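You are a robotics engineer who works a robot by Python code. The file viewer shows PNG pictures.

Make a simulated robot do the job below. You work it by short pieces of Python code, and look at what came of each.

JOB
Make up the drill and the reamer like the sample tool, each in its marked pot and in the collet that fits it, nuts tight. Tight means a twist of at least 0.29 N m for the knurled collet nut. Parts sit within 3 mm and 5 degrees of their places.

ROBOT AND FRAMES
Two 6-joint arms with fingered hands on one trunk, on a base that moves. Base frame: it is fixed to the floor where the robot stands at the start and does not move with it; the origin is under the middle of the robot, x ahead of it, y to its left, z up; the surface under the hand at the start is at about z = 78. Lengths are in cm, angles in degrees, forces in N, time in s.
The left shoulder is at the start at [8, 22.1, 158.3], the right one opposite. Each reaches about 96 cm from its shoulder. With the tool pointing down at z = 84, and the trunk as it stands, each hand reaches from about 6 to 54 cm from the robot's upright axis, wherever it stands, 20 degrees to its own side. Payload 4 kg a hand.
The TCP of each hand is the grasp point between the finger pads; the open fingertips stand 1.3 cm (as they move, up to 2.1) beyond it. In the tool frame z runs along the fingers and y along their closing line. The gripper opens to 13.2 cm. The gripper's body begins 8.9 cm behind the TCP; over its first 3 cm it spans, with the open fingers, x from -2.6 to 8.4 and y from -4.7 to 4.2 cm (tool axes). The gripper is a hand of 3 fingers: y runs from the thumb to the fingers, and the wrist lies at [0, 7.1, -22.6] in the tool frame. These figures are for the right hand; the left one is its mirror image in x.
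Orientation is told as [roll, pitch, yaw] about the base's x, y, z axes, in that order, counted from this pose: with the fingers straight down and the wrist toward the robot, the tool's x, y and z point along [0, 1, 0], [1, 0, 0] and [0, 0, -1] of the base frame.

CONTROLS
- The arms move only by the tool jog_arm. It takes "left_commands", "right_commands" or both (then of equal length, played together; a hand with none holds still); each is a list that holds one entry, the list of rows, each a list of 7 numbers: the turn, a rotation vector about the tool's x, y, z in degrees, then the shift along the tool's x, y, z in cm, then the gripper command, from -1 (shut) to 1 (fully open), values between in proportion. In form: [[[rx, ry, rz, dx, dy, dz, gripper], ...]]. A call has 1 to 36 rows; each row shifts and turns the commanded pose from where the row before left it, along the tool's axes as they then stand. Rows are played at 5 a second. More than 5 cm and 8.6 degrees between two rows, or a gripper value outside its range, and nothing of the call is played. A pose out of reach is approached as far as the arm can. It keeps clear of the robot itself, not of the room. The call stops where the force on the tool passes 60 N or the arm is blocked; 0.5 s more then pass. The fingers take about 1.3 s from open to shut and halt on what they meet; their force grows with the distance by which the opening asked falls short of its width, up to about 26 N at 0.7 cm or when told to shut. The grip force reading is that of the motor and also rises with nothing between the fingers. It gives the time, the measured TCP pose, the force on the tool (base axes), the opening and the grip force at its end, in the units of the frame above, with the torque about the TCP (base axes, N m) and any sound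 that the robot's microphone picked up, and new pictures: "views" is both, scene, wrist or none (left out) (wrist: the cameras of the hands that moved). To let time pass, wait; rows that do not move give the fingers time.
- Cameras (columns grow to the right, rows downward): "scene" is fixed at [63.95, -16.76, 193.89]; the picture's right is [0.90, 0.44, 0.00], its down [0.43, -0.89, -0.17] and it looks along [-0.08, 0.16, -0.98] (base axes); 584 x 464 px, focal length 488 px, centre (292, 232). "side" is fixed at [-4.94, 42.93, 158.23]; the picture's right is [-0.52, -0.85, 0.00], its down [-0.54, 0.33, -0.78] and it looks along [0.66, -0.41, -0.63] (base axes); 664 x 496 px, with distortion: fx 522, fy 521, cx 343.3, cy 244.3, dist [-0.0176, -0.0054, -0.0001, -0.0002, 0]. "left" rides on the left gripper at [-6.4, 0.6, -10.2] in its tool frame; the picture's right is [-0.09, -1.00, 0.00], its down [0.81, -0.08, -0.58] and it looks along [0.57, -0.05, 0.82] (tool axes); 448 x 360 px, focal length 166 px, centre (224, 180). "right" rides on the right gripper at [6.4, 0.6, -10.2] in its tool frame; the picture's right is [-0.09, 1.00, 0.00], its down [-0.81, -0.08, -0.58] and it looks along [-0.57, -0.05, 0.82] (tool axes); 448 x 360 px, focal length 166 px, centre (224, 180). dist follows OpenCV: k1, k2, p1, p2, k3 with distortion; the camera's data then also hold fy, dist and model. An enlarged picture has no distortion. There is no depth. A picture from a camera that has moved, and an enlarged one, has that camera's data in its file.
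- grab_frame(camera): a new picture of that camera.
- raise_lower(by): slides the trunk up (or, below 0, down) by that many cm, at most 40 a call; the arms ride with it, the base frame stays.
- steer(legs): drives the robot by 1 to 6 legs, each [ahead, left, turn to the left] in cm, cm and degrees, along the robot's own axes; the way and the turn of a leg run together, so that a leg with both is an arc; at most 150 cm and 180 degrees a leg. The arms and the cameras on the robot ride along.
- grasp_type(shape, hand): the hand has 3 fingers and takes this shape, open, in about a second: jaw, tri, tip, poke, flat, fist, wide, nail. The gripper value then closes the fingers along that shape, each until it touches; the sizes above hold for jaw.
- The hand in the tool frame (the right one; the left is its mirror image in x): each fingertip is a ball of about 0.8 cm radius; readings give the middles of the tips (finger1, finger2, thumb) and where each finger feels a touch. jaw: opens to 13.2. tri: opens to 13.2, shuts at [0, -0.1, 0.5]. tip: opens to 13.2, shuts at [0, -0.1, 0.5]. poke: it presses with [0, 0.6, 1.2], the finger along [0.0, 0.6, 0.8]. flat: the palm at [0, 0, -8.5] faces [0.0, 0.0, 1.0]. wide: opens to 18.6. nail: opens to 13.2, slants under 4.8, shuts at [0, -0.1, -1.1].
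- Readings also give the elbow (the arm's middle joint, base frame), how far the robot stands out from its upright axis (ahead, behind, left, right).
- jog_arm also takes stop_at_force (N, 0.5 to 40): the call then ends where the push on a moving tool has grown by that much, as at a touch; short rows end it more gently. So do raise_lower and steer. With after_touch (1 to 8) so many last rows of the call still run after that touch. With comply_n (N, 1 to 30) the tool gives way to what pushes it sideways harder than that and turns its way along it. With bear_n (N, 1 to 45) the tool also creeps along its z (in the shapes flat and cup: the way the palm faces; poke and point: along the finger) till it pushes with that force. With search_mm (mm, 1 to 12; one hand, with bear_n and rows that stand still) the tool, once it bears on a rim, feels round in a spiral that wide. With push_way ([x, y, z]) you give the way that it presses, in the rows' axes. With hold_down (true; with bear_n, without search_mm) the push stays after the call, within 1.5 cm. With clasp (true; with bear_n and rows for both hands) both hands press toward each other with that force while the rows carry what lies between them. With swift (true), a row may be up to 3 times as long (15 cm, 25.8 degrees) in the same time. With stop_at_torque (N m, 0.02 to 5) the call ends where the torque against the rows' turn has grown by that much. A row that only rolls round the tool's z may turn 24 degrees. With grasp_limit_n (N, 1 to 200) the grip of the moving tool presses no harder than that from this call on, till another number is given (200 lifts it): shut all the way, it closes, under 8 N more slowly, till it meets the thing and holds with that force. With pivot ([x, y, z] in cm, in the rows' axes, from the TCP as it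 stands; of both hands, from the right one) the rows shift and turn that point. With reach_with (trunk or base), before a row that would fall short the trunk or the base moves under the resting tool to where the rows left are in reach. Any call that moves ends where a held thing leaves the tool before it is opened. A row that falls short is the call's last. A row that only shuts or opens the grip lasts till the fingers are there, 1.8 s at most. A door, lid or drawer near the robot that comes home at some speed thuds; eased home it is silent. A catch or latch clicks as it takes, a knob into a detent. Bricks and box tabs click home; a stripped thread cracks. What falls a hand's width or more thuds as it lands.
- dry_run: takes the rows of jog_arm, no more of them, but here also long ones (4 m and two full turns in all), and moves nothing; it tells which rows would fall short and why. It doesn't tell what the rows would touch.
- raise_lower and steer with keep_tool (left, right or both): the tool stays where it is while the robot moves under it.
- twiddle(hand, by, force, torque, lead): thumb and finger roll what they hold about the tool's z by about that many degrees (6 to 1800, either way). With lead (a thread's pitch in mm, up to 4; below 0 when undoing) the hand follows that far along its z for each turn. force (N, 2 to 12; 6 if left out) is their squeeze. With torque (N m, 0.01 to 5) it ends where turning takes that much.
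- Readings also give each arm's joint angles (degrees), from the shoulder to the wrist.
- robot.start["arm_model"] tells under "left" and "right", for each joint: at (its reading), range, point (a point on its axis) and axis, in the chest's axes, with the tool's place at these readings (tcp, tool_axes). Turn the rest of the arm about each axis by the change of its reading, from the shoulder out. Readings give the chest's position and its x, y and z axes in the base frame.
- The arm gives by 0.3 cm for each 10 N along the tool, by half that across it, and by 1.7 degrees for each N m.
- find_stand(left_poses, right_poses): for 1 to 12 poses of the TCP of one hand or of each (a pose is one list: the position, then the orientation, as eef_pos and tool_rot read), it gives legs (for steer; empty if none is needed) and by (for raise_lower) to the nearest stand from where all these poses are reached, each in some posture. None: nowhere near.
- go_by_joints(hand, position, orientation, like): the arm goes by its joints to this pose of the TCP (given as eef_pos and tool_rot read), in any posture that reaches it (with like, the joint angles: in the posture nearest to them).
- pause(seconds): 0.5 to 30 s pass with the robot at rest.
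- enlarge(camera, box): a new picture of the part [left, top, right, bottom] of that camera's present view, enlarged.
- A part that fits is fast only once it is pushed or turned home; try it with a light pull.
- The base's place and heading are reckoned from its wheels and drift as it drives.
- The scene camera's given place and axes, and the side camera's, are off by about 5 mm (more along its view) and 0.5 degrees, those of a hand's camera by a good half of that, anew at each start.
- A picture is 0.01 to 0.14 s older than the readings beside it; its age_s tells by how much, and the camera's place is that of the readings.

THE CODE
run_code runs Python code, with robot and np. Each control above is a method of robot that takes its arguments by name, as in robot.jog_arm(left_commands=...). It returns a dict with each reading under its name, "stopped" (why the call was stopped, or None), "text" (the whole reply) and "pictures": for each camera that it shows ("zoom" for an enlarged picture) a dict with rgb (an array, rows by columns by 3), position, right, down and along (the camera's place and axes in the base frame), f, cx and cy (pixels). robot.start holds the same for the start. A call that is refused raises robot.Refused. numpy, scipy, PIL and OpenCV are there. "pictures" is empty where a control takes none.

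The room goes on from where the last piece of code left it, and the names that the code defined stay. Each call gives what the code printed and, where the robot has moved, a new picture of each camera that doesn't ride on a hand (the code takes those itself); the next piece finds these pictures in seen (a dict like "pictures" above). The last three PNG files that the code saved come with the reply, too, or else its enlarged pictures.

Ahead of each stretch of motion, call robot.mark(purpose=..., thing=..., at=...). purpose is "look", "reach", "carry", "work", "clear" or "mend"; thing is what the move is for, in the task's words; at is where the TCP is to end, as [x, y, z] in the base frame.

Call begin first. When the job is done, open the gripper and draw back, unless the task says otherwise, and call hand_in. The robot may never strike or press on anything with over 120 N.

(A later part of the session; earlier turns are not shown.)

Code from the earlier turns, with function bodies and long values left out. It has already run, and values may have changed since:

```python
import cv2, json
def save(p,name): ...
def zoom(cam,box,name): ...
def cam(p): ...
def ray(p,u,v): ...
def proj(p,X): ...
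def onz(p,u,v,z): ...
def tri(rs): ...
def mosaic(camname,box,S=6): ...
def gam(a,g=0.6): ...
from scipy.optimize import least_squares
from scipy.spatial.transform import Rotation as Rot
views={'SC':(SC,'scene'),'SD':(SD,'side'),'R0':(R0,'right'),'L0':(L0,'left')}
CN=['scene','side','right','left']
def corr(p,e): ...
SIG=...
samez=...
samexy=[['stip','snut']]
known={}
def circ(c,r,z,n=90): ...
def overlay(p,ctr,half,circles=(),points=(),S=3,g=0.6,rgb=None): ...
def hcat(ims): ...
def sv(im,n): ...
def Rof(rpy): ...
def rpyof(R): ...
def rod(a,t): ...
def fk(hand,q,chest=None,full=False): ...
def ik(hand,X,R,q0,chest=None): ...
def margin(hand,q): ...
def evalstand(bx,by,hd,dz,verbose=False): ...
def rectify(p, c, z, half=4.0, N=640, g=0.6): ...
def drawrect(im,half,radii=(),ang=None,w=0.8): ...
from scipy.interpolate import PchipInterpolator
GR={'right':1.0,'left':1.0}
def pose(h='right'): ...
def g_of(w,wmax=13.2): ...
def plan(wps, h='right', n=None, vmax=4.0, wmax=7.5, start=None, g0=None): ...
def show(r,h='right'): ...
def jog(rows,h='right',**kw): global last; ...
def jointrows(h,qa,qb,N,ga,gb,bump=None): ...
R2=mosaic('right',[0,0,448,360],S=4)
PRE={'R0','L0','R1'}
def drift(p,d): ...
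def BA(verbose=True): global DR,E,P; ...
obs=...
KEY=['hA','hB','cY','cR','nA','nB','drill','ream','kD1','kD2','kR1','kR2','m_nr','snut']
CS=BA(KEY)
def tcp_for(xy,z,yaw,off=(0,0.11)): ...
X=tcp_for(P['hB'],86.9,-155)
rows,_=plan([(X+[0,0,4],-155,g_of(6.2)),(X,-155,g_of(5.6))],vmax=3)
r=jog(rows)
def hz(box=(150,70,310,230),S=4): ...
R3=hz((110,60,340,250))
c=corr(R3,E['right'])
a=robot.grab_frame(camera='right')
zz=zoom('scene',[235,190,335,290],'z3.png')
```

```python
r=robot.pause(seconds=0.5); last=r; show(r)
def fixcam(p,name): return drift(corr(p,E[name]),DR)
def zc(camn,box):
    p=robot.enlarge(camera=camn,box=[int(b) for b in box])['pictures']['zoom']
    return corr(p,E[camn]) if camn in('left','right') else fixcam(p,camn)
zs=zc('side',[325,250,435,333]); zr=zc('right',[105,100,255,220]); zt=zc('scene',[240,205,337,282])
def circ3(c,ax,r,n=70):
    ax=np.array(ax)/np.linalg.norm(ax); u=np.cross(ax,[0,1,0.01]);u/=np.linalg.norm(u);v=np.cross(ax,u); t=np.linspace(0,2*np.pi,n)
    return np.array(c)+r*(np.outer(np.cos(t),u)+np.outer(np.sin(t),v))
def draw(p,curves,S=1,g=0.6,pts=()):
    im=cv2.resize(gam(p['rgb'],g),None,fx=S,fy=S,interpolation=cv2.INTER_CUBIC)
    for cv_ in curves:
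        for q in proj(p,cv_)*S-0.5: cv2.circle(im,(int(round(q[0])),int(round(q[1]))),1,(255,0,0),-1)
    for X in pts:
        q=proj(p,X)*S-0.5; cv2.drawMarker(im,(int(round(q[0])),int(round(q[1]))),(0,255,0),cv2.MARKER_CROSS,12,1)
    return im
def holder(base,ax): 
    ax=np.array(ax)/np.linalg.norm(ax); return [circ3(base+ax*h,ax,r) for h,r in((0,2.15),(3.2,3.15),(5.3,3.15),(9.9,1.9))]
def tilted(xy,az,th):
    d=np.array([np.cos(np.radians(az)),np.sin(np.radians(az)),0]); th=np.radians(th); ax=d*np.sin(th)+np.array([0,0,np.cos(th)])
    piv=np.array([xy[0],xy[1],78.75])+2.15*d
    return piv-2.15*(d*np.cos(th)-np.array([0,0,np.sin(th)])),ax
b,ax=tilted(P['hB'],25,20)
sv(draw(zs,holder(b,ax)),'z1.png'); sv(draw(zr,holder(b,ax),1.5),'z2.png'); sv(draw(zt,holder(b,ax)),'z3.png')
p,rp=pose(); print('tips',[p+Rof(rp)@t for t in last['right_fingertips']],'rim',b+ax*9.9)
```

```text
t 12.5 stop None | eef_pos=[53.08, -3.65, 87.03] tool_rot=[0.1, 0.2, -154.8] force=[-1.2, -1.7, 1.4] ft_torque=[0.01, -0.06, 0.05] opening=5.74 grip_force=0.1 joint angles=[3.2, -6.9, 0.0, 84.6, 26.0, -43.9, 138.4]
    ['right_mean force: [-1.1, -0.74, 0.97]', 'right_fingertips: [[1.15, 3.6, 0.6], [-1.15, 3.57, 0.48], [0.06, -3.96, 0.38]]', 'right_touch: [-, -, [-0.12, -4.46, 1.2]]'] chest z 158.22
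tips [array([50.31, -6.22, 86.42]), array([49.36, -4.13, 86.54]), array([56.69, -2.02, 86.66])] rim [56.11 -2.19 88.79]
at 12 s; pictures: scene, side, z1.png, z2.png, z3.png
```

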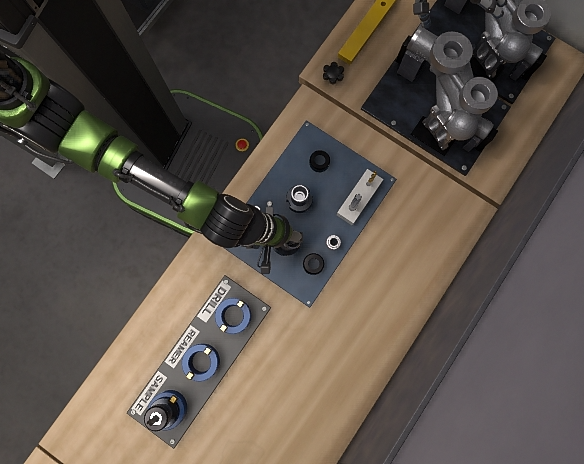

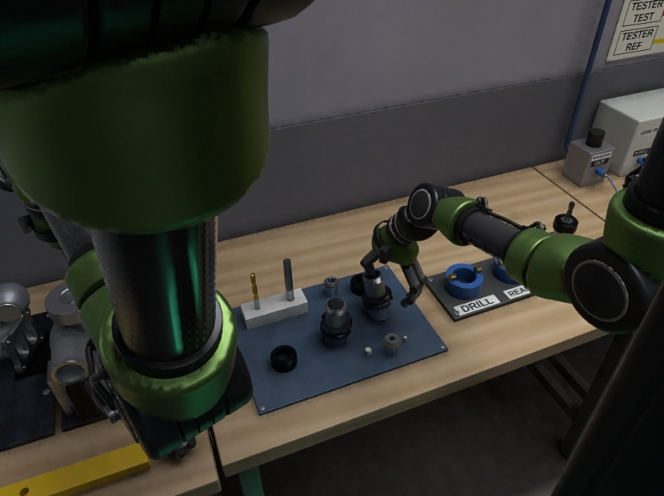

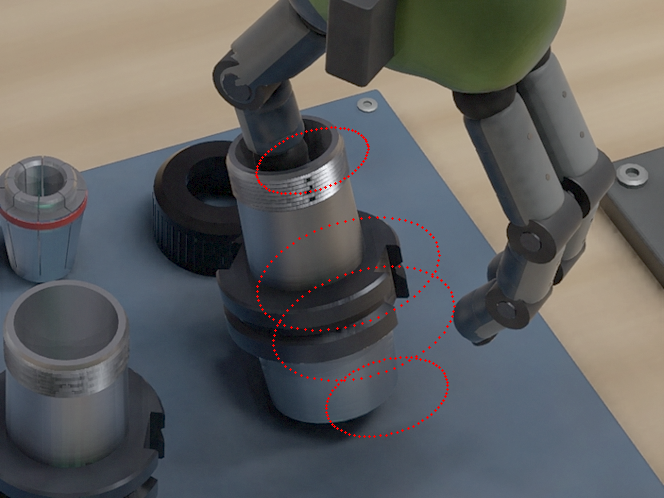

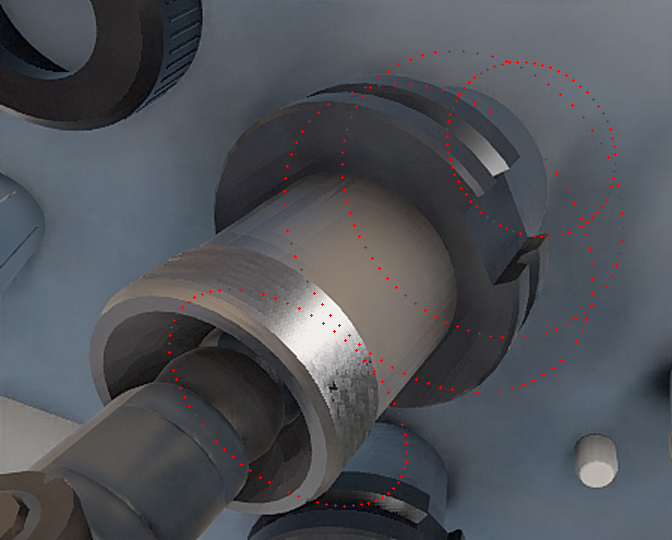

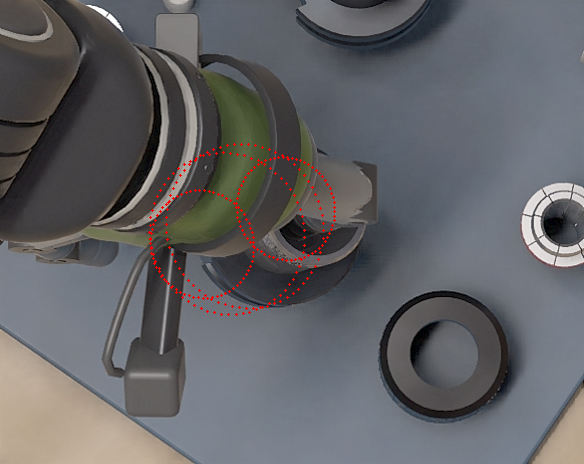

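```python
def ptcirc(p,uvs,c,ax,r):
    # radial misfit (cm) of picked pixels to a circle in space
    ax=np.array(ax)/np.linalg.norm(ax); out=[]
    for u in uvs:
        o,d=ray(p,*u); X=o+d*((c-o)@ax)/(d@ax); out.append(np.linalg.norm(X-c)-r)
    return np.array(out)
A1=[(228,160),(240,174),(270,180),(305,173),(330,156),(340,135),(328,120),(305,115)]
A2=np.array([(90,355),(105,318),(150,298),(210,310),(265,355),(310,420),(326,470),(310,505),(275,513)])/1.5
A3=np.array([(216,205),(235,150),(290,108),(340,100),(400,118),(450,155),(520,290),(505,355),(460,393),(400,407)])/1.5
A4=[(283,410),(320,422),(360,415),(390,392)]
def f_(x):
    b,ax=tilted(x[:2],x[2],x[3])
    return np.concatenate([ptcirc(zs,A1,b+ax*9.9,ax,1.9),ptcirc(zr,A2,b+ax*9.9,ax,1.9),ptcirc(zr,A3,b+ax*5.2,ax,3.15),ptcirc(zs,A4,b+ax*0.1,ax,2.2)])
s=least_squares(f_,[54.7,-3,25,13]); print(s.x,np.abs(s.fun).max()); HB=s.x.copy()
b,ax=tilted(HB[:2],HB[2],HB[3]); print('rim',b+ax*9.9)
sv(hcat([draw(zs,holder(b,ax)),draw(zr,holder(b,ax),1.5),draw(zt,holder(b,ax))]),'z1.png')
```

```text
[54.39 -2.54 17.58 16.29] 0.15047256866557168
rim [57.12 -1.67 88.86]
at 12 s; pictures: z1.png
```

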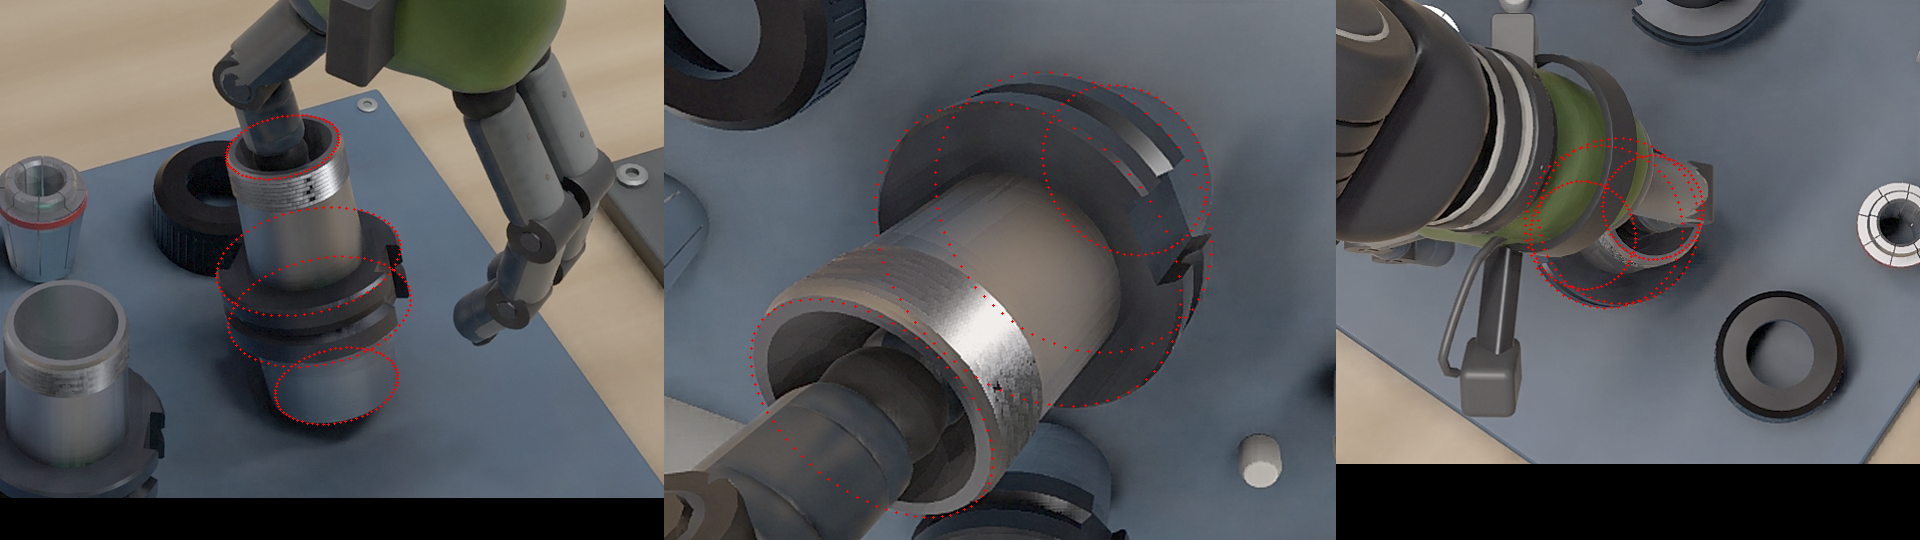

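```python
p,rp=pose(); X=p+[-2.45,-0.6,0.4]
robot.mark(purpose='mend',thing='first tool holder, ease it upright',at=list(map(float,X)))
rows,_=plan([(X,rp,None)],n=10); r=jog(rows,stop_at_force=10)
zs=zc('side',[325,250,435,333]); zr=zc('right',[105,100,255,220])
b,ax=tilted(HB[:2],HB[2],0)
sv(hcat([draw(zs,holder(b,ax)),draw(zr,holder(b,ax),1.5)]),'z1.png')
```

```text
t 14.9 stop None | eef_pos=[50.64, -4.14, 87.28] tool_rot=[0.1, 0.1, -154.8] force=[0.5, 0.6, 0.1] ft_torque=[0.01, 0.02, 0.01] opening=5.64 grip_force=0.0 joint angles=[4.3, -10.4, 0.0, 88.5, 26.5, -44.8, 137.3]
    ["right joints allow a turn about the tool's z of: [20.0, -330.0]", 'right_fingertips: [[1.15, 3.6, 0.6], [-1.15, 3.57, 0.48], [-0.01, -3.75, 0.44]]'] chest z 158.22
at 15 s; pictures: scene, side, z1.png
```

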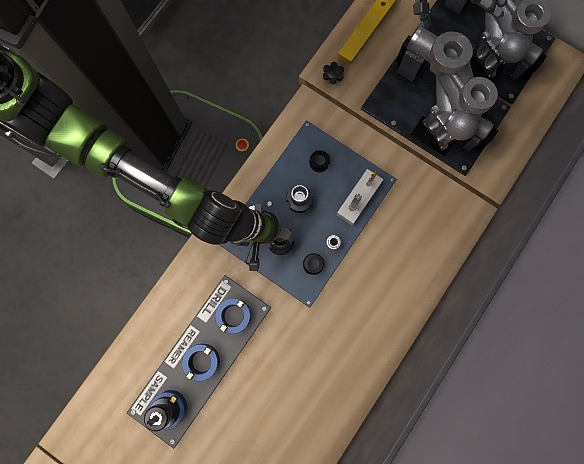

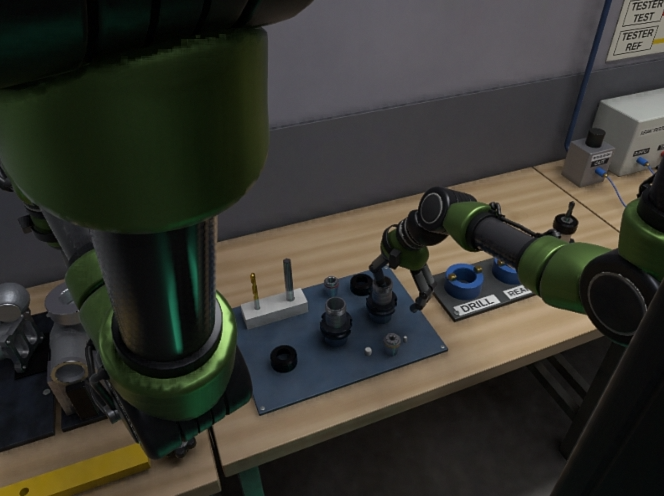

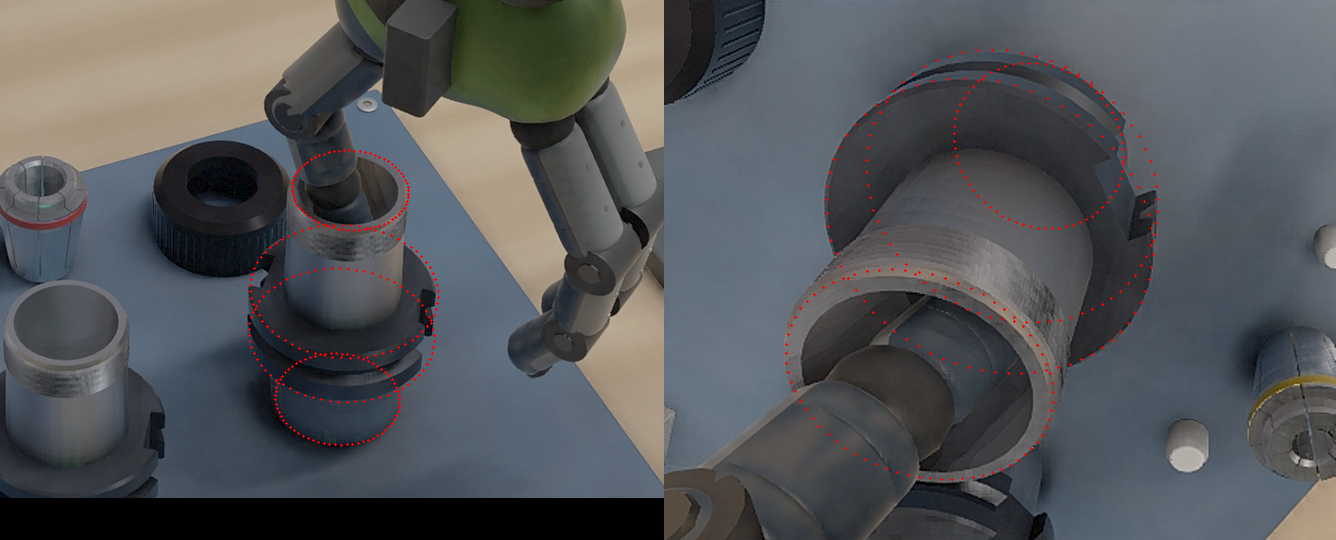

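```python
p,rp=pose(); X=p+[-0.1,0,3.6]
robot.mark(purpose='mend',thing='first tool holder, draw the thumb out',at=list(map(float,X)))
rows,_=plan([(X,rp,None)],n=9)
X2=tcp_for([54.42,-2.52],91.8,-155)
rows2,_=plan([((X+X2)/2+[0,0,0.5],-155,g_of(7)),(X2,-155,g_of(8))],n=6,start=(X,rp))
r=jog(rows+rows2)
R3=hz((110,40,360,250)); c=corr(R3,E['right']); h=[54.42,-2.52]
sv(gam(R3['rgb']),'z2.png')
sv(hcat([drawrect(rectify(c,h,88.67,3,g=.6),3,(1.63,1.9)),drawrect(rectify(c,h,84.05,4,g=.5),4,(3.15,),51)]),'z1.png')
```

```text
t 18.3 stop None | eef_pos=[54.4, -2.64, 91.85] tool_rot=[0.1, 0.0, -155.2] force=[0.4, 0.0, 0.5] ft_torque=[0.0, 0.0, -0.03] opening=7.99 grip_force=0.0 joint angles=[1.1, -6.7, 0.0, 92.7, 21.0, -50.8, 146.1]
    ["right joints allow a turn about the tool's z of: [10.0, -110.0]", 'right_fingertips: [[1.11, 4.8, 0.51], [-1.14, 4.72, 0.44], [-0.05, -4.91, 0.5]]'] chest z 158.3
at 18 s; pictures: scene, side, z2.png, z1.png
```

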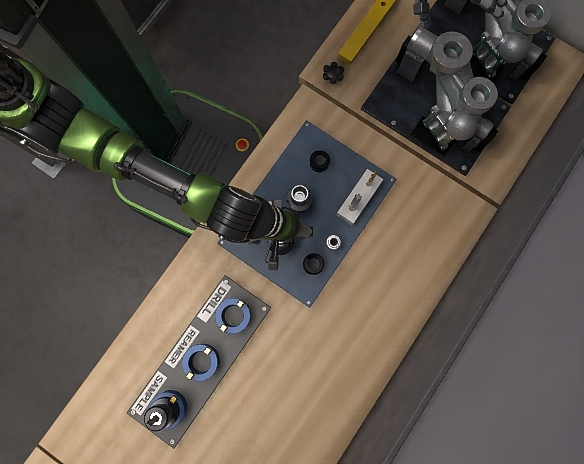

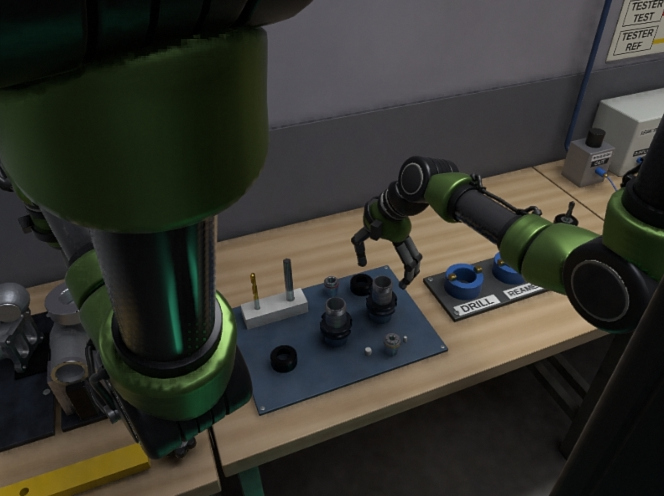

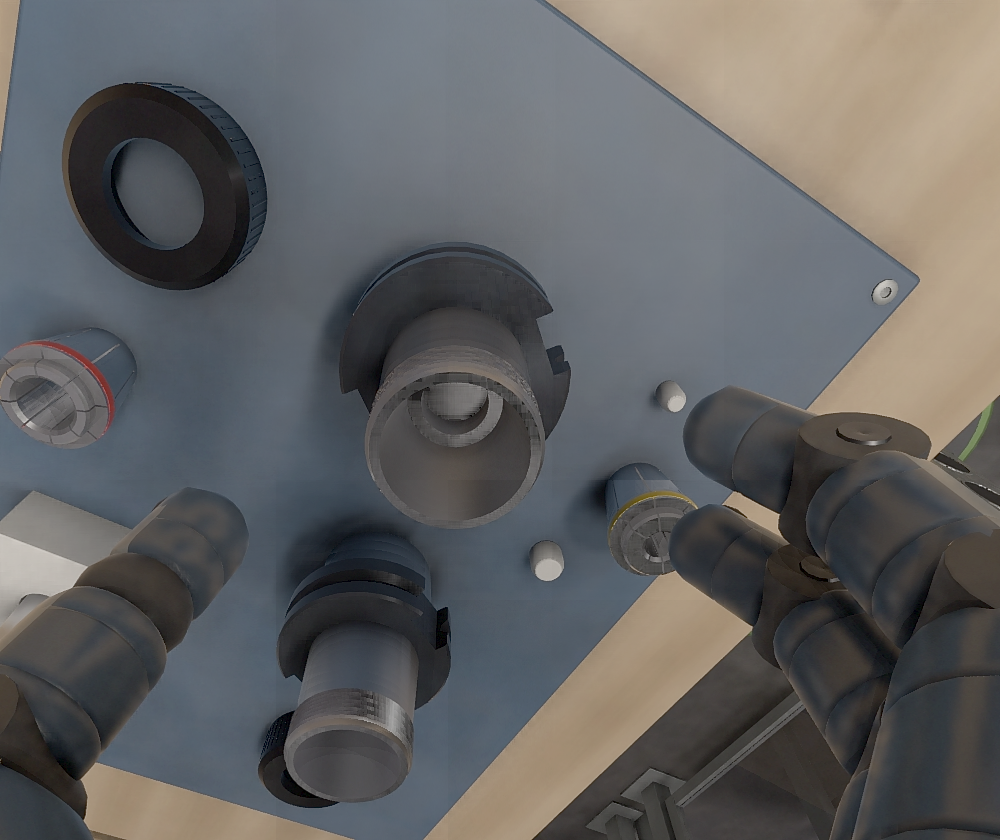

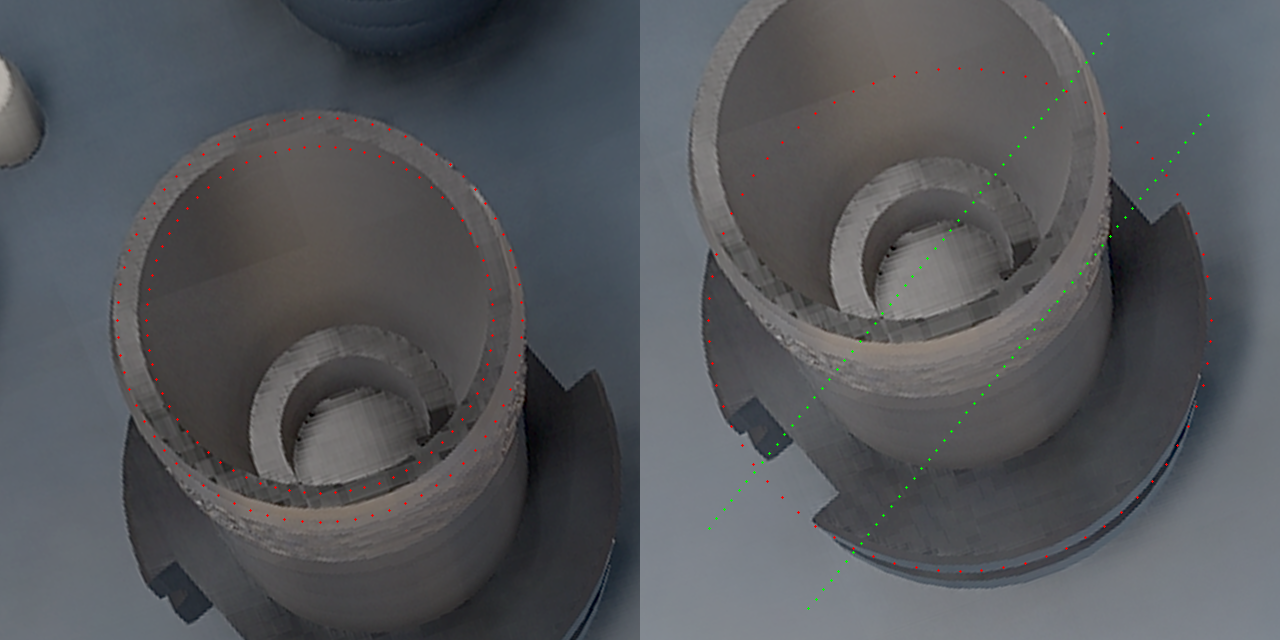

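```python
X=tcp_for([54.37,-2.45],86.9,-155)
robot.mark(purpose='reach',thing='first tool holder',at=list(map(float,X)))
rows,_=plan([(X+[0,0,2],-155,g_of(7.6)),(X,-155,g_of(6.2))],n=8)
r=jog(rows,stop_at_force=8)
if not r['stopped']:
    print('err',pose()[0]-X)
    r=jog([[0,0,0,0,0,0,g_of(4.6)],[0,0,0,0,0,0,-1]])
R4=hz((130,70,330,250)); sv(gam(R4['rgb']),'z1.png')
```

```text
t 20.9 stop None | eef_pos=[54.54, -2.36, 86.98] tool_rot=[-0.3, -0.2, -154.8] force=[0.6, -0.2, -0.2] ft_torque=[-0.02, -0.02, 0.01] opening=6.17 grip_force=0.1 joint angles=[1.1, -4.4, 0.0, 82.0, 24.7, -43.4, 141.2]
    ["right joints allow a turn about the tool's z of: [10.0, -330.0]", 'right_fingertips: [[1.13, 3.89, 0.52], [-1.14, 3.81, 0.48], [-0.05, -3.96, 0.38]]'] chest z 158.3
err [0.07 0.04 0.08]
t 22.9 stop None | eef_pos=[54.56, -2.35, 86.93] tool_rot=[-0.3, -0.2, -154.8] force=[0.7, 1.2, 0.0] ft_torque=[-0.03, 0.04, 0.01] opening=3.28 grip_force=18.5 joint angles=[1.0, -4.4, 0.0, 82.0, 24.7, -43.4, 141.2]
    ["right joints allow a turn about the tool's z of: [10.0, -330.0]", 'right_mean force: [-0.28, -0.13, 0.13]', 'right_fingertips: [[1.19, 2.47, 0.5], [-1.14, 2.26, 0.49], [-0.01, -2.29, 0.24]]', 'right_touch: [[0.79, 1.94, 0.54], [-0.88, 1.82, 0.48], [0.03, -1.78, 0.37]]'] chest z 158.3
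at 23 s; pictures: scene, side, z1.png
```

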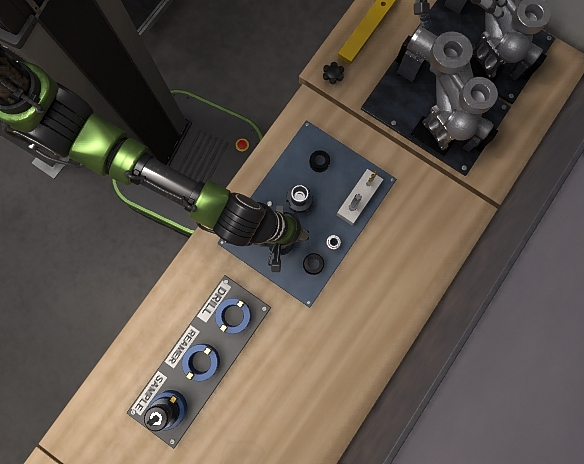

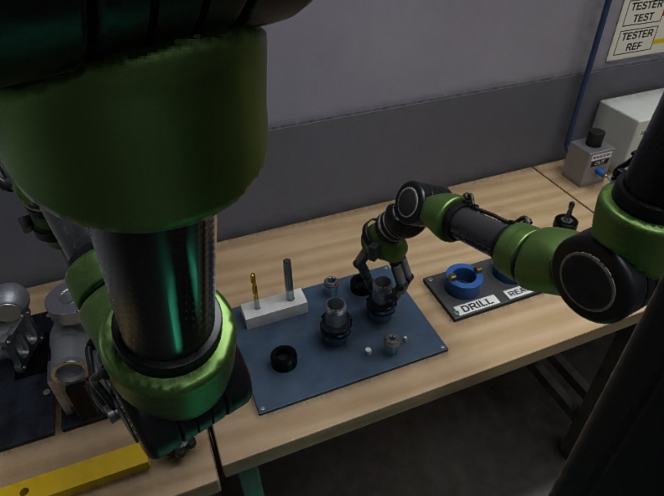

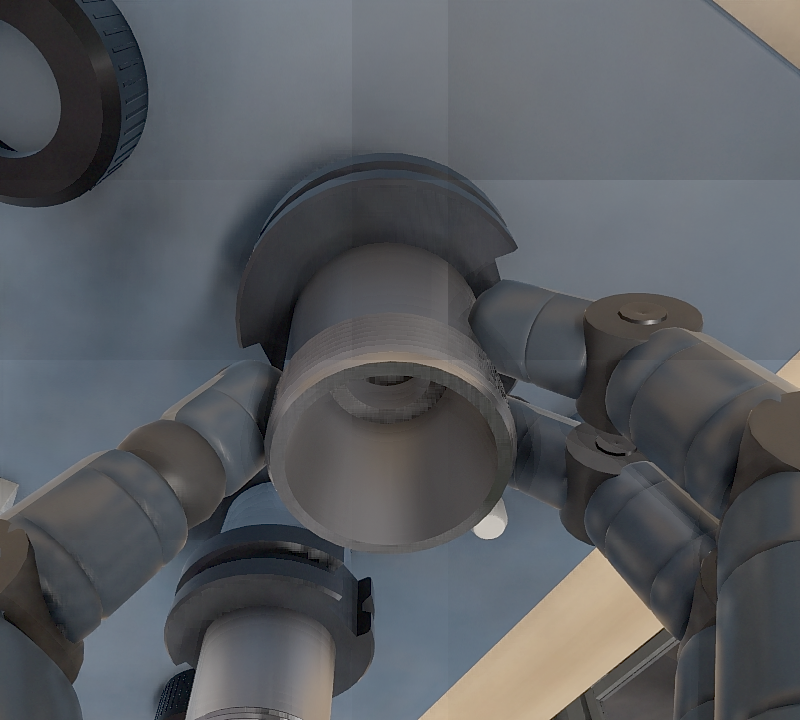

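```python
def plan(wps,h='right',n=None,vmax=2.8,wmax=6.5,start=None,g0=None,ease=True):
    # wps: (xyz, rpy or yaw, grip or None[, cm per row on the way to it])
    p0,r0=pose(h) if start is None else start
    Ps=[np.array(p0,float)];Rs=[np.array(r0,float)];Gs=[GR[h] if g0 is None else g0];V=[]
    for w_ in wps:
        p,r,g=w_[:3]; V.append(w_[3] if len(w_)>3 else vmax)
        r=np.array([0,0,r],float) if np.isscalar(r) else np.array(r,float)
        r[2]=Rs[-1][2]+((r[2]-Rs[-1][2]+180)%360-180)
        Ps.append(np.array(p,float));Rs.append(r);Gs.append(Gs[-1] if g is None else g)
    Ps,Rs,Gs=map(np.array,(Ps,Rs,Gs))
    d=np.maximum(np.maximum(np.linalg.norm(np.diff(Ps,axis=0),axis=1)/np.array(V),np.linalg.norm(np.diff(Rs,axis=0),axis=1)/wmax),0.3)
    s=np.concatenate([[0],np.cumsum(d)]); f=PchipInterpolator(s,np.c_[Ps,Rs,Gs])
    N=n or max(2,int(np.ceil(s[-1]))+1)
    while True:
        w=np.ones(N)
        if N>=4 and ease: w[0]=0.6; w[-1]=0.5
        t=np.concatenate([[0],np.cumsum(w)])/w.sum()*s[-1]; Q=f(t); rows=[]
        for a,b in zip(Q[:-1],Q[1:]):
            Ra,Rb=Rof(a[3:6]),Rof(b[3:6])
            rows.append([*np.degrees(Rot.from_matrix(Ra.T@Rb).as_rotvec()),*(Ra.T@(b[:3]-a[:3])),float(np.clip(b[6],-1,1))])
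        A=np.array(rows)
        if n or (np.linalg.norm(A[:,:3],axis=1).max()<8.4 and np.linalg.norm(A[:,3:6],axis=1).max()<4.6): break
        N+=1
    return [[float(v) for v in r] for r in rows],Q
def check(rows,Q,h='right'):
    q=np.array(last[h+'_joint angles'],float); m=[]
    for a in Q:
        q,ok=ik(h,a[:3],Rof(a[3:6]),q,last['chest position']); m.append(int(margin(h,q)) if ok else -99)
    t=robot.dry_run(**{h+'_commands':[rows]})['text'].split('\n')[0]
    print(len(rows),'rows; margin',min(m),t); return 'every row is in reach' in t
potD=(P['kD1']+P['kD2'])/2; potR=(P['kR1']+P['kR2'])/2
p,rp=pose(); grip_z=p[2]; X=tcp_for(potR,92.9,-115,(0.08,0.16))
rows,Q=plan([(p+[0,0,1.5],rp,None,0.7),(p+[-0.5,-4,7],-151,None,2.0),([X[0]+.4,X[1]+4,94.6],-119,None,2.8),(X,-115,None,1.3)])
print(Q[:,:6][::2])
if check(rows,Q):
    robot.mark(purpose='carry',thing='first tool holder to the REAMER pot',at=list(map(float,X+[0,0,-5.3])))
    r=jog(rows)
    R5=hz((120,30,340,250)); sv(gam(R5['rgb']),'z1.png')
    zs=zc('side',[460,195,570,295]); sv(gam(zs['rgb']),'z2.png')
```

```text
[[  54.56   -2.35   86.93   -0.3    -0.2  -154.8 ]
 [  54.56   -2.35   87.91   -0.3    -0.2  -154.8 ]
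 [  54.45   -3.26   90.79   -0.19   -0.13 -153.97]
 [  54.08   -6.22   93.91   -0.     -0.   -151.14]
 [  53.45  -10.49   94.2     0.      0.   -145.95]
 [  52.48  -16.57   94.41    0.      0.   -137.7 ]
 [  51.44  -23.05   94.53    0.      0.   -128.73]
 [  50.61  -28.55   94.59    0.      0.   -121.41]
 [  50.2   -31.94   94.41    0.      0.   -117.55]
 [  49.98  -34.18   93.24    0.      0.   -115.31]]
19 rows; margin 16 every row is in reach
t 28.2 stop None | eef_pos=[49.89, -34.58, 92.93] tool_rot=[0.0, 0.1, -115.1] force=[-0.4, -0.2, -11.3] ft_torque=[0.02, -0.03, 0.01] opening=3.18 grip_force=25.9 joint angles=[48.4, 16.9, 0.0, 66.3, 36.8, -99.1, 67.5]
    ["right joints allow a turn about the tool's z of: [100.0, -40.0]", 'right_fingertips: [[1.19, 2.47, 0.5], [-1.14, 2.26, 0.49], [0.0, -2.2, 0.25]]', 'right_touch: [[0.94, 1.98, 0.51], [-1.0, 1.92, 0.47], [0.02, -1.68, 0.24]]'] chest z 158.35
at 28 s; pictures: scene, side, z1.png, z2.png
```

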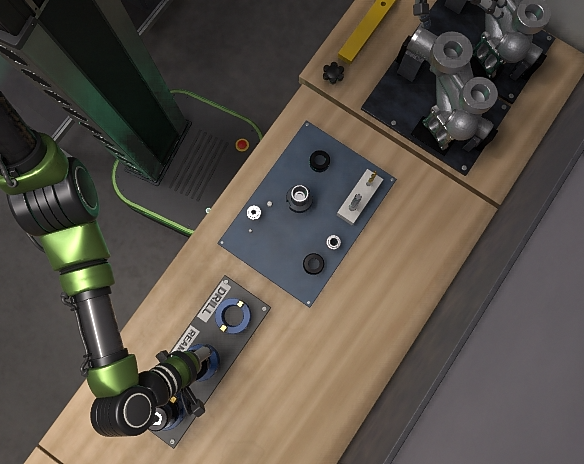

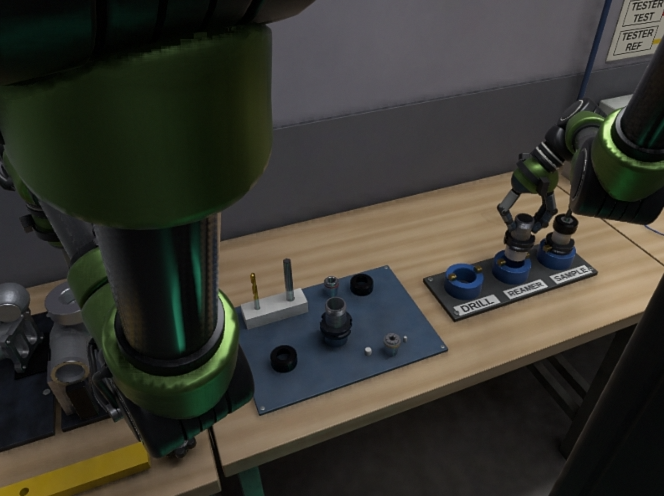

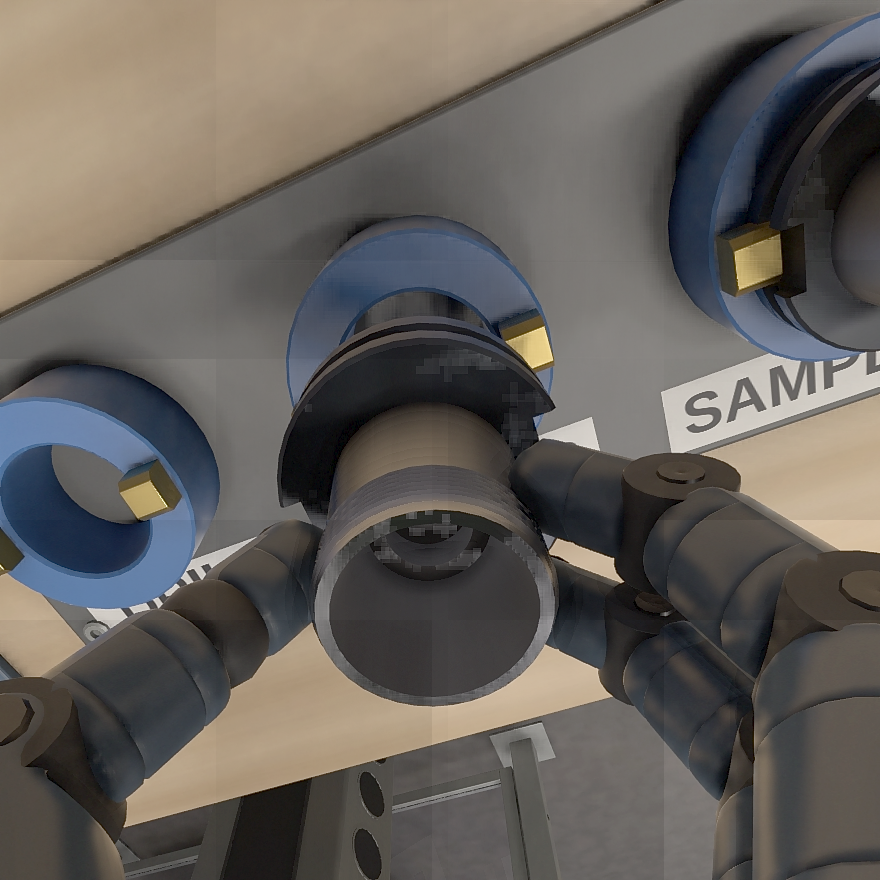

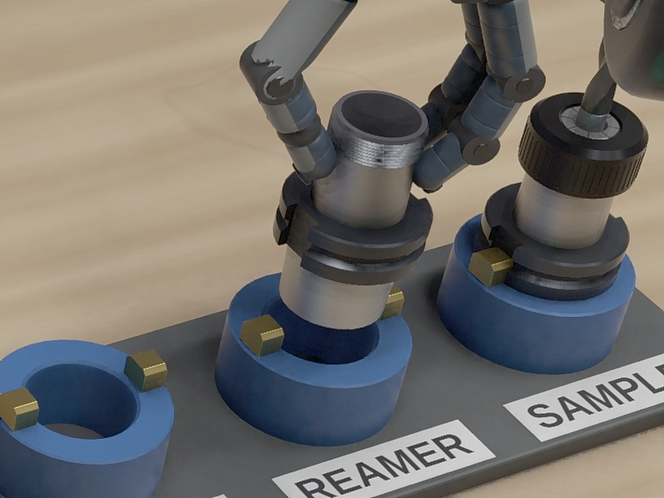

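```python
from scipy.ndimage import map_coordinates, gaussian_filter
views['R5']=(R5,'right')
obs+=[('R5','kR2',(533,343),1.2),('R5','kS1',(757,258),1.2),('R5','kD2',(143,497),1.5),('R5','p_nl',(96,632),2)]
CS=BA(['kR1','kR2','kD1','kD2']); potD=(P['kD1']+P['kD2'])/2; potR=(P['kR1']+P['kR2'])/2
c=corr(R5,E['right']); zs=zc('side',[460,195,570,295])
rim=[(315,610),(325,560),(365,520),(425,501),(490,513),(540,560),(555,610),(535,668),(490,697),(437,705),(380,692),(335,657)]
fl=[(279,490),(284,440),(315,390),(360,355),(420,340),(480,352),(530,385),(552,408)]
srim=[(331,112),(345,96),(372,90),(405,97),(427,122),(418,140),(390,146),(352,137)]
sbot=[(283,302),(305,321),(340,329),(372,322)]
def axof(a,b): v=np.array([np.tan(np.radians(a)),np.tan(np.radians(b)),1]); return v/np.linalg.norm(v)
def f_(x):
    b=x[:3];ax=axof(*x[3:5])
    return np.concatenate([ptcirc(c,rim,b+ax*9.9,ax,1.91),ptcirc(c,fl,b+ax*5.2,ax,3.13),.5*ptcirc(zs,srim,b+ax*9.9,ax,1.91),.5*ptcirc(zs,sbot,b+ax*0.15,ax,2.22)])
s=least_squares(f_,[*potR[:2],84.7,0,0]); print(s.x,s.fun.round(2)); b=s.x[:3];ax=axof(*s.x[3:5])
print('pot',potR,'rim',b+9.9*ax)
fc=b+ax*5.2
for u in((553,408),(281,503)):
    X=onz(c,*u,fc[2])-fc; print(np.degrees(np.arctan2(X[1],X[0])),np.linalg.norm(X))
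pc=[circ(potR,4,82.65),circ(potR,2.58,82.65)]
sv(hcat([draw(c,holder(b,ax)+pc,1),draw(zs,holder(b,ax)+pc,1.5)]),'z1.png')
```

```text
cost 28.4 {'scene': array([ 0.27, -0.21, -0.86, -0.19,  0.09,  0.49]), 'side': array([ 0.15, -0.11, -0.73, -0.12, -0.23, -0.01]), 'right': array([-0.03, -0.07,  0.24, -0.01,  0.1 , -0.02]), 'left': array([ 0.02, -0.11, -0.22,  0.07,  0.04, -0.06])} drift [-0.01 -0.15  0.  ] sd right [0.07 0.11 0.15 0.09 0.11 0.1 ]
outliers []
kD1 [ 52.48 -19.24  83.8 ] [0.07 0.06 0.2 ]
kD2 [ 51.46 -25.63  83.81] [0.07 0.06 0.2 ]
kR1 [ 50.55 -31.64  83.82] [0.08 0.08 0.2 ]
kR2 [ 49.52 -38.08  83.78] [0.08 0.08 0.2 ]
[ 49.62 -34.6   84.56   1.06  -1.56] [-0.04  0.02  0.05  0.06  0.01 -0.08 -0.05  0.07  0.04 -0.05 -0.11 -0.11  0.03  0.02 -0.04 -0.02 -0.03 -0.09 -0.11 -0.05  0.03 -0.01  0.09  0.14  0.02  0.04
  0.08  0.1  -0.03 -0.03 -0.07 -0.05]
pot [ 50.04 -34.86  83.8 ] rim [ 49.8  -34.87  94.46]
-84.43586854642204 3.096842960505651
64.7543437030191 3.1697143167245785
at 28 s; pictures: z1.png
```

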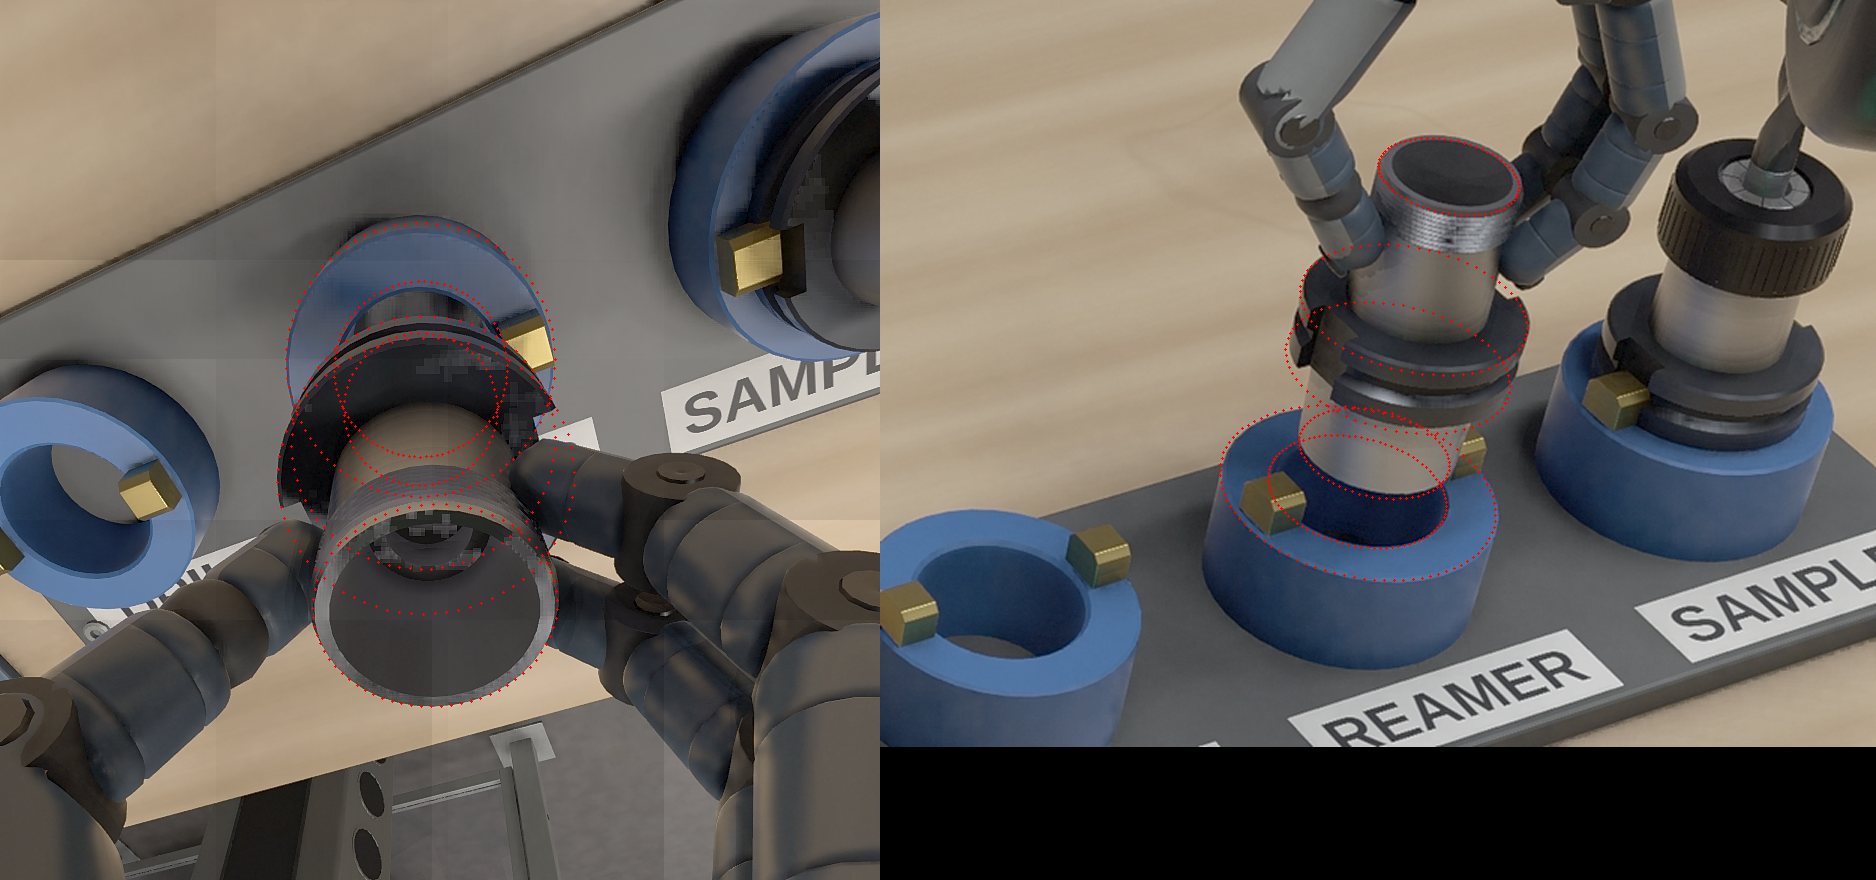

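```python
p,rp=pose(); X=p+[0.25,-0.12,0]
rows,Q=plan([(X+[0,0,-1.3],[0,0,-114.6],None,0.5),(X+[0,0,-4.7],[0,0,-114.6],None,0.5),(X+[0,0,-5.9],[0,0,-114.6],None,0.25)])
r=jog(rows,stop_at_force=10)
zs=zc('side',[470,205,560,295]); R6=hz((130,50,330,250))
sv(hcat([gam(zs['rgb']),gam(R6['rgb'])]),'z1.png')
```

```text
t 31.9 stop stopped in row 16 (right hand): the force on the tool changed by as much as was asked; the commanded pose now lies on the row's line, as far along as the tool got | eef_pos=[49.93, -34.58, 87.79] tool_rot=[0.1, -0.3, -114.7] force=[-3.0, -0.1, -6.5] ft_torque=[0.0, 0.0, -0.01] opening=3.21 grip_force=25.5 joint angles=[48.0, 20.5, 0.0, 52.0, 36.0, -90.4, 61.0]
    ["right joints allow a turn about the tool's z of: [100.0, -250.0]", "stopped in row 16 (right hand): the force on the tool changed by as much as was asked; the commanded pose now lies on the row's line, as far along as the tool got", 'right_fingertips: [[1.19, 2.47, 0.5], [-1.14, 2.26, 0.49], [0.01, -2.25, 0.33]]', 'right_touch: [[0.9, 1.92, 0.55], [-0.9, 1.78, 0.48], [-0.03, -1.7, 0.33]]'] chest z 158.19
at 32 s; pictures: scene, side, z1.png
```

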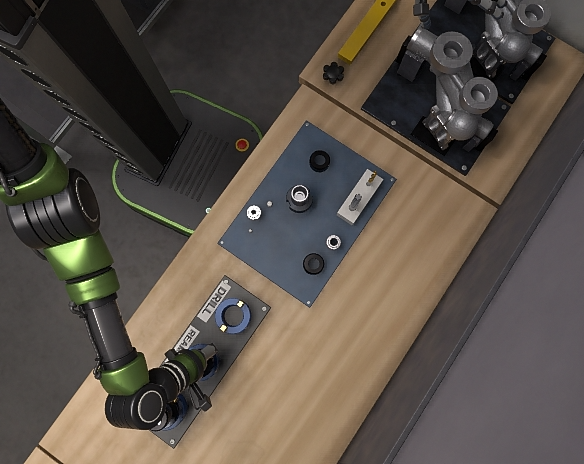

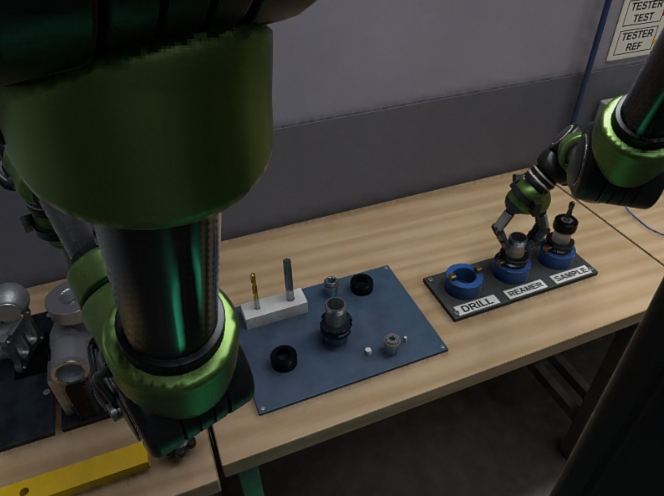

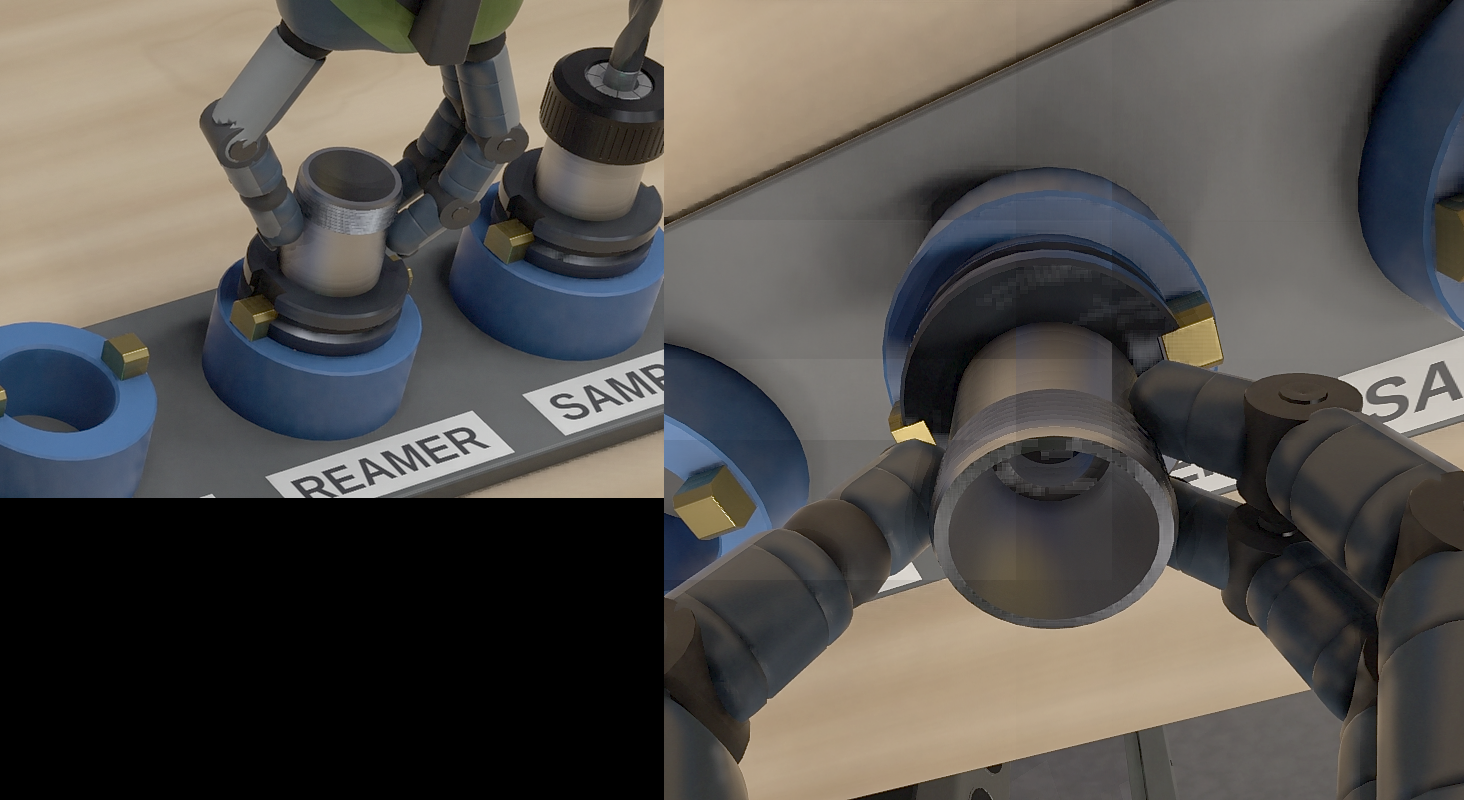

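```python
p,rp=pose()
robot.mark(purpose='clear',thing='first tool holder',at=list(map(float,p+[0,0,4.5])))
r=jog([[0,0,0,0,0,0,g_of(7.0)]])
p,rp=pose(); X=tcp_for(P['hA'],86.9,-140,(0.04,0.14))
rows,Q=plan([(p+[0,0,3.6],rp,None,0.9),(p+[0.6,5,6.2],-117,g_of(7.6),2.2),(X+[-0.4,-5,7],-138,g_of(8),3.4),(X+[0,0,4.6],-140,g_of(8),1.6),(X+[0,0,2],-140,g_of(7.6),0.7),(X,-140,g_of(6.2),0.7)])
print(Q[:,:7][::2])
if check(rows,Q):
    robot.mark(purpose='reach',thing='second tool holder',at=list(map(float,X)))
    r=jog(rows); print('err',pose()[0]-X)
    R7=hz((110,40,360,250)); c=corr(R7,E['right']); h=P['hA']
    sv(hcat([drawrect(rectify(c,h,h[2],3,g=.6),3,(1.63,1.9)),drawrect(rectify(c,h,84.0,4,g=.5),4,(3.15,),51)]),'z1.png')
    sv(gam(R7['rgb']),'z2.png')
    zt=zc('scene',[155,315,252,392]); zs=zc('side',[480,200,590,283])
    sv(hcat([draw(zt,holder(np.array([*potR[:2],79.45]),[0,0,1])),draw(zs,holder(np.array([*potR[:2],79.45]),[0,0,1]))]),'z3.png')
```

```text
t 33.8 stop None | eef_pos=[49.91, -34.55, 87.83] tool_rot=[0.2, -0.3, -114.7] force=[-0.1, 0.5, -0.2] ft_torque=[-0.01, 0.0, -0.01] opening=6.82 grip_force=0.1 joint angles=[48.1, 20.5, 0.0, 51.9, 36.0, -90.3, 60.9]
    ["right joints allow a turn about the tool's z of: [100.0, -250.0]", 'right_mean force: [-0.48, 0.15, -1.76]', 'right_fingertips: [[1.21, 4.27, 0.51], [-1.19, 4.35, 0.43], [0.02, -4.31, 0.39]]'] chest z 158.28
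[[  49.91  -34.55   87.83    0.2    -0.3  -114.7     0.06]
 [  49.91  -34.55   89.17    0.2    -0.3  -114.7     0.06]
 [  49.91  -34.55   90.96    0.2    -0.3  -114.7     0.06]
 [  50.17  -32.4    93.25    0.08   -0.12 -115.66    0.11]
 [  50.75  -27.36   94.03    0.      0.   -118.19    0.16]
 [  51.44  -20.78   94.02    0.      0.   -122.31    0.18]
 [  52.21  -13.1    94.      0.      0.   -127.46    0.2 ]
 [  52.94   -5.5    93.98    0.      0.   -132.57    0.21]
 [  53.53    0.86   93.93    0.      0.   -136.57    0.21]
 [  53.9     5.13   93.67    0.      0.   -138.65    0.21]
 [  54.14    8.23   92.09    0.      0.   -139.87    0.21]
 [  54.17    8.58   90.66    0.      0.   -140.      0.2 ]
 [  54.17    8.58   89.29    0.      0.   -140.      0.17]
 [  54.17    8.58   87.92    0.      0.   -140.      0.07]
 [  54.17    8.58   86.9     0.      0.   -140.     -0.06]]
28 rows; margin 16 every row is in reach
t 40.7 stop None | eef_pos=[54.38, 8.38, 86.89] tool_rot=[-0.1, 0.0, -139.8] force=[-0.3, -0.8, 0.0] ft_torque=[0.02, -0.01, 0.03] opening=6.17 grip_force=0.1 joint angles=[-14.3, -1.5, 0.0, 78.7, 24.3, -42.7, 141.6]
    ["right joints allow a turn about the tool's z of: [10.0, -330.0]", 'right_fingertips: [[1.15, 3.9, 0.51], [-1.24, 3.92, 0.62], [0.06, -3.96, 0.38]]'] chest z 158.29
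err [ 0.21 -0.2  -0.01]
at 41 s; pictures: scene, side, z1.png, z2.png, z3.png
```

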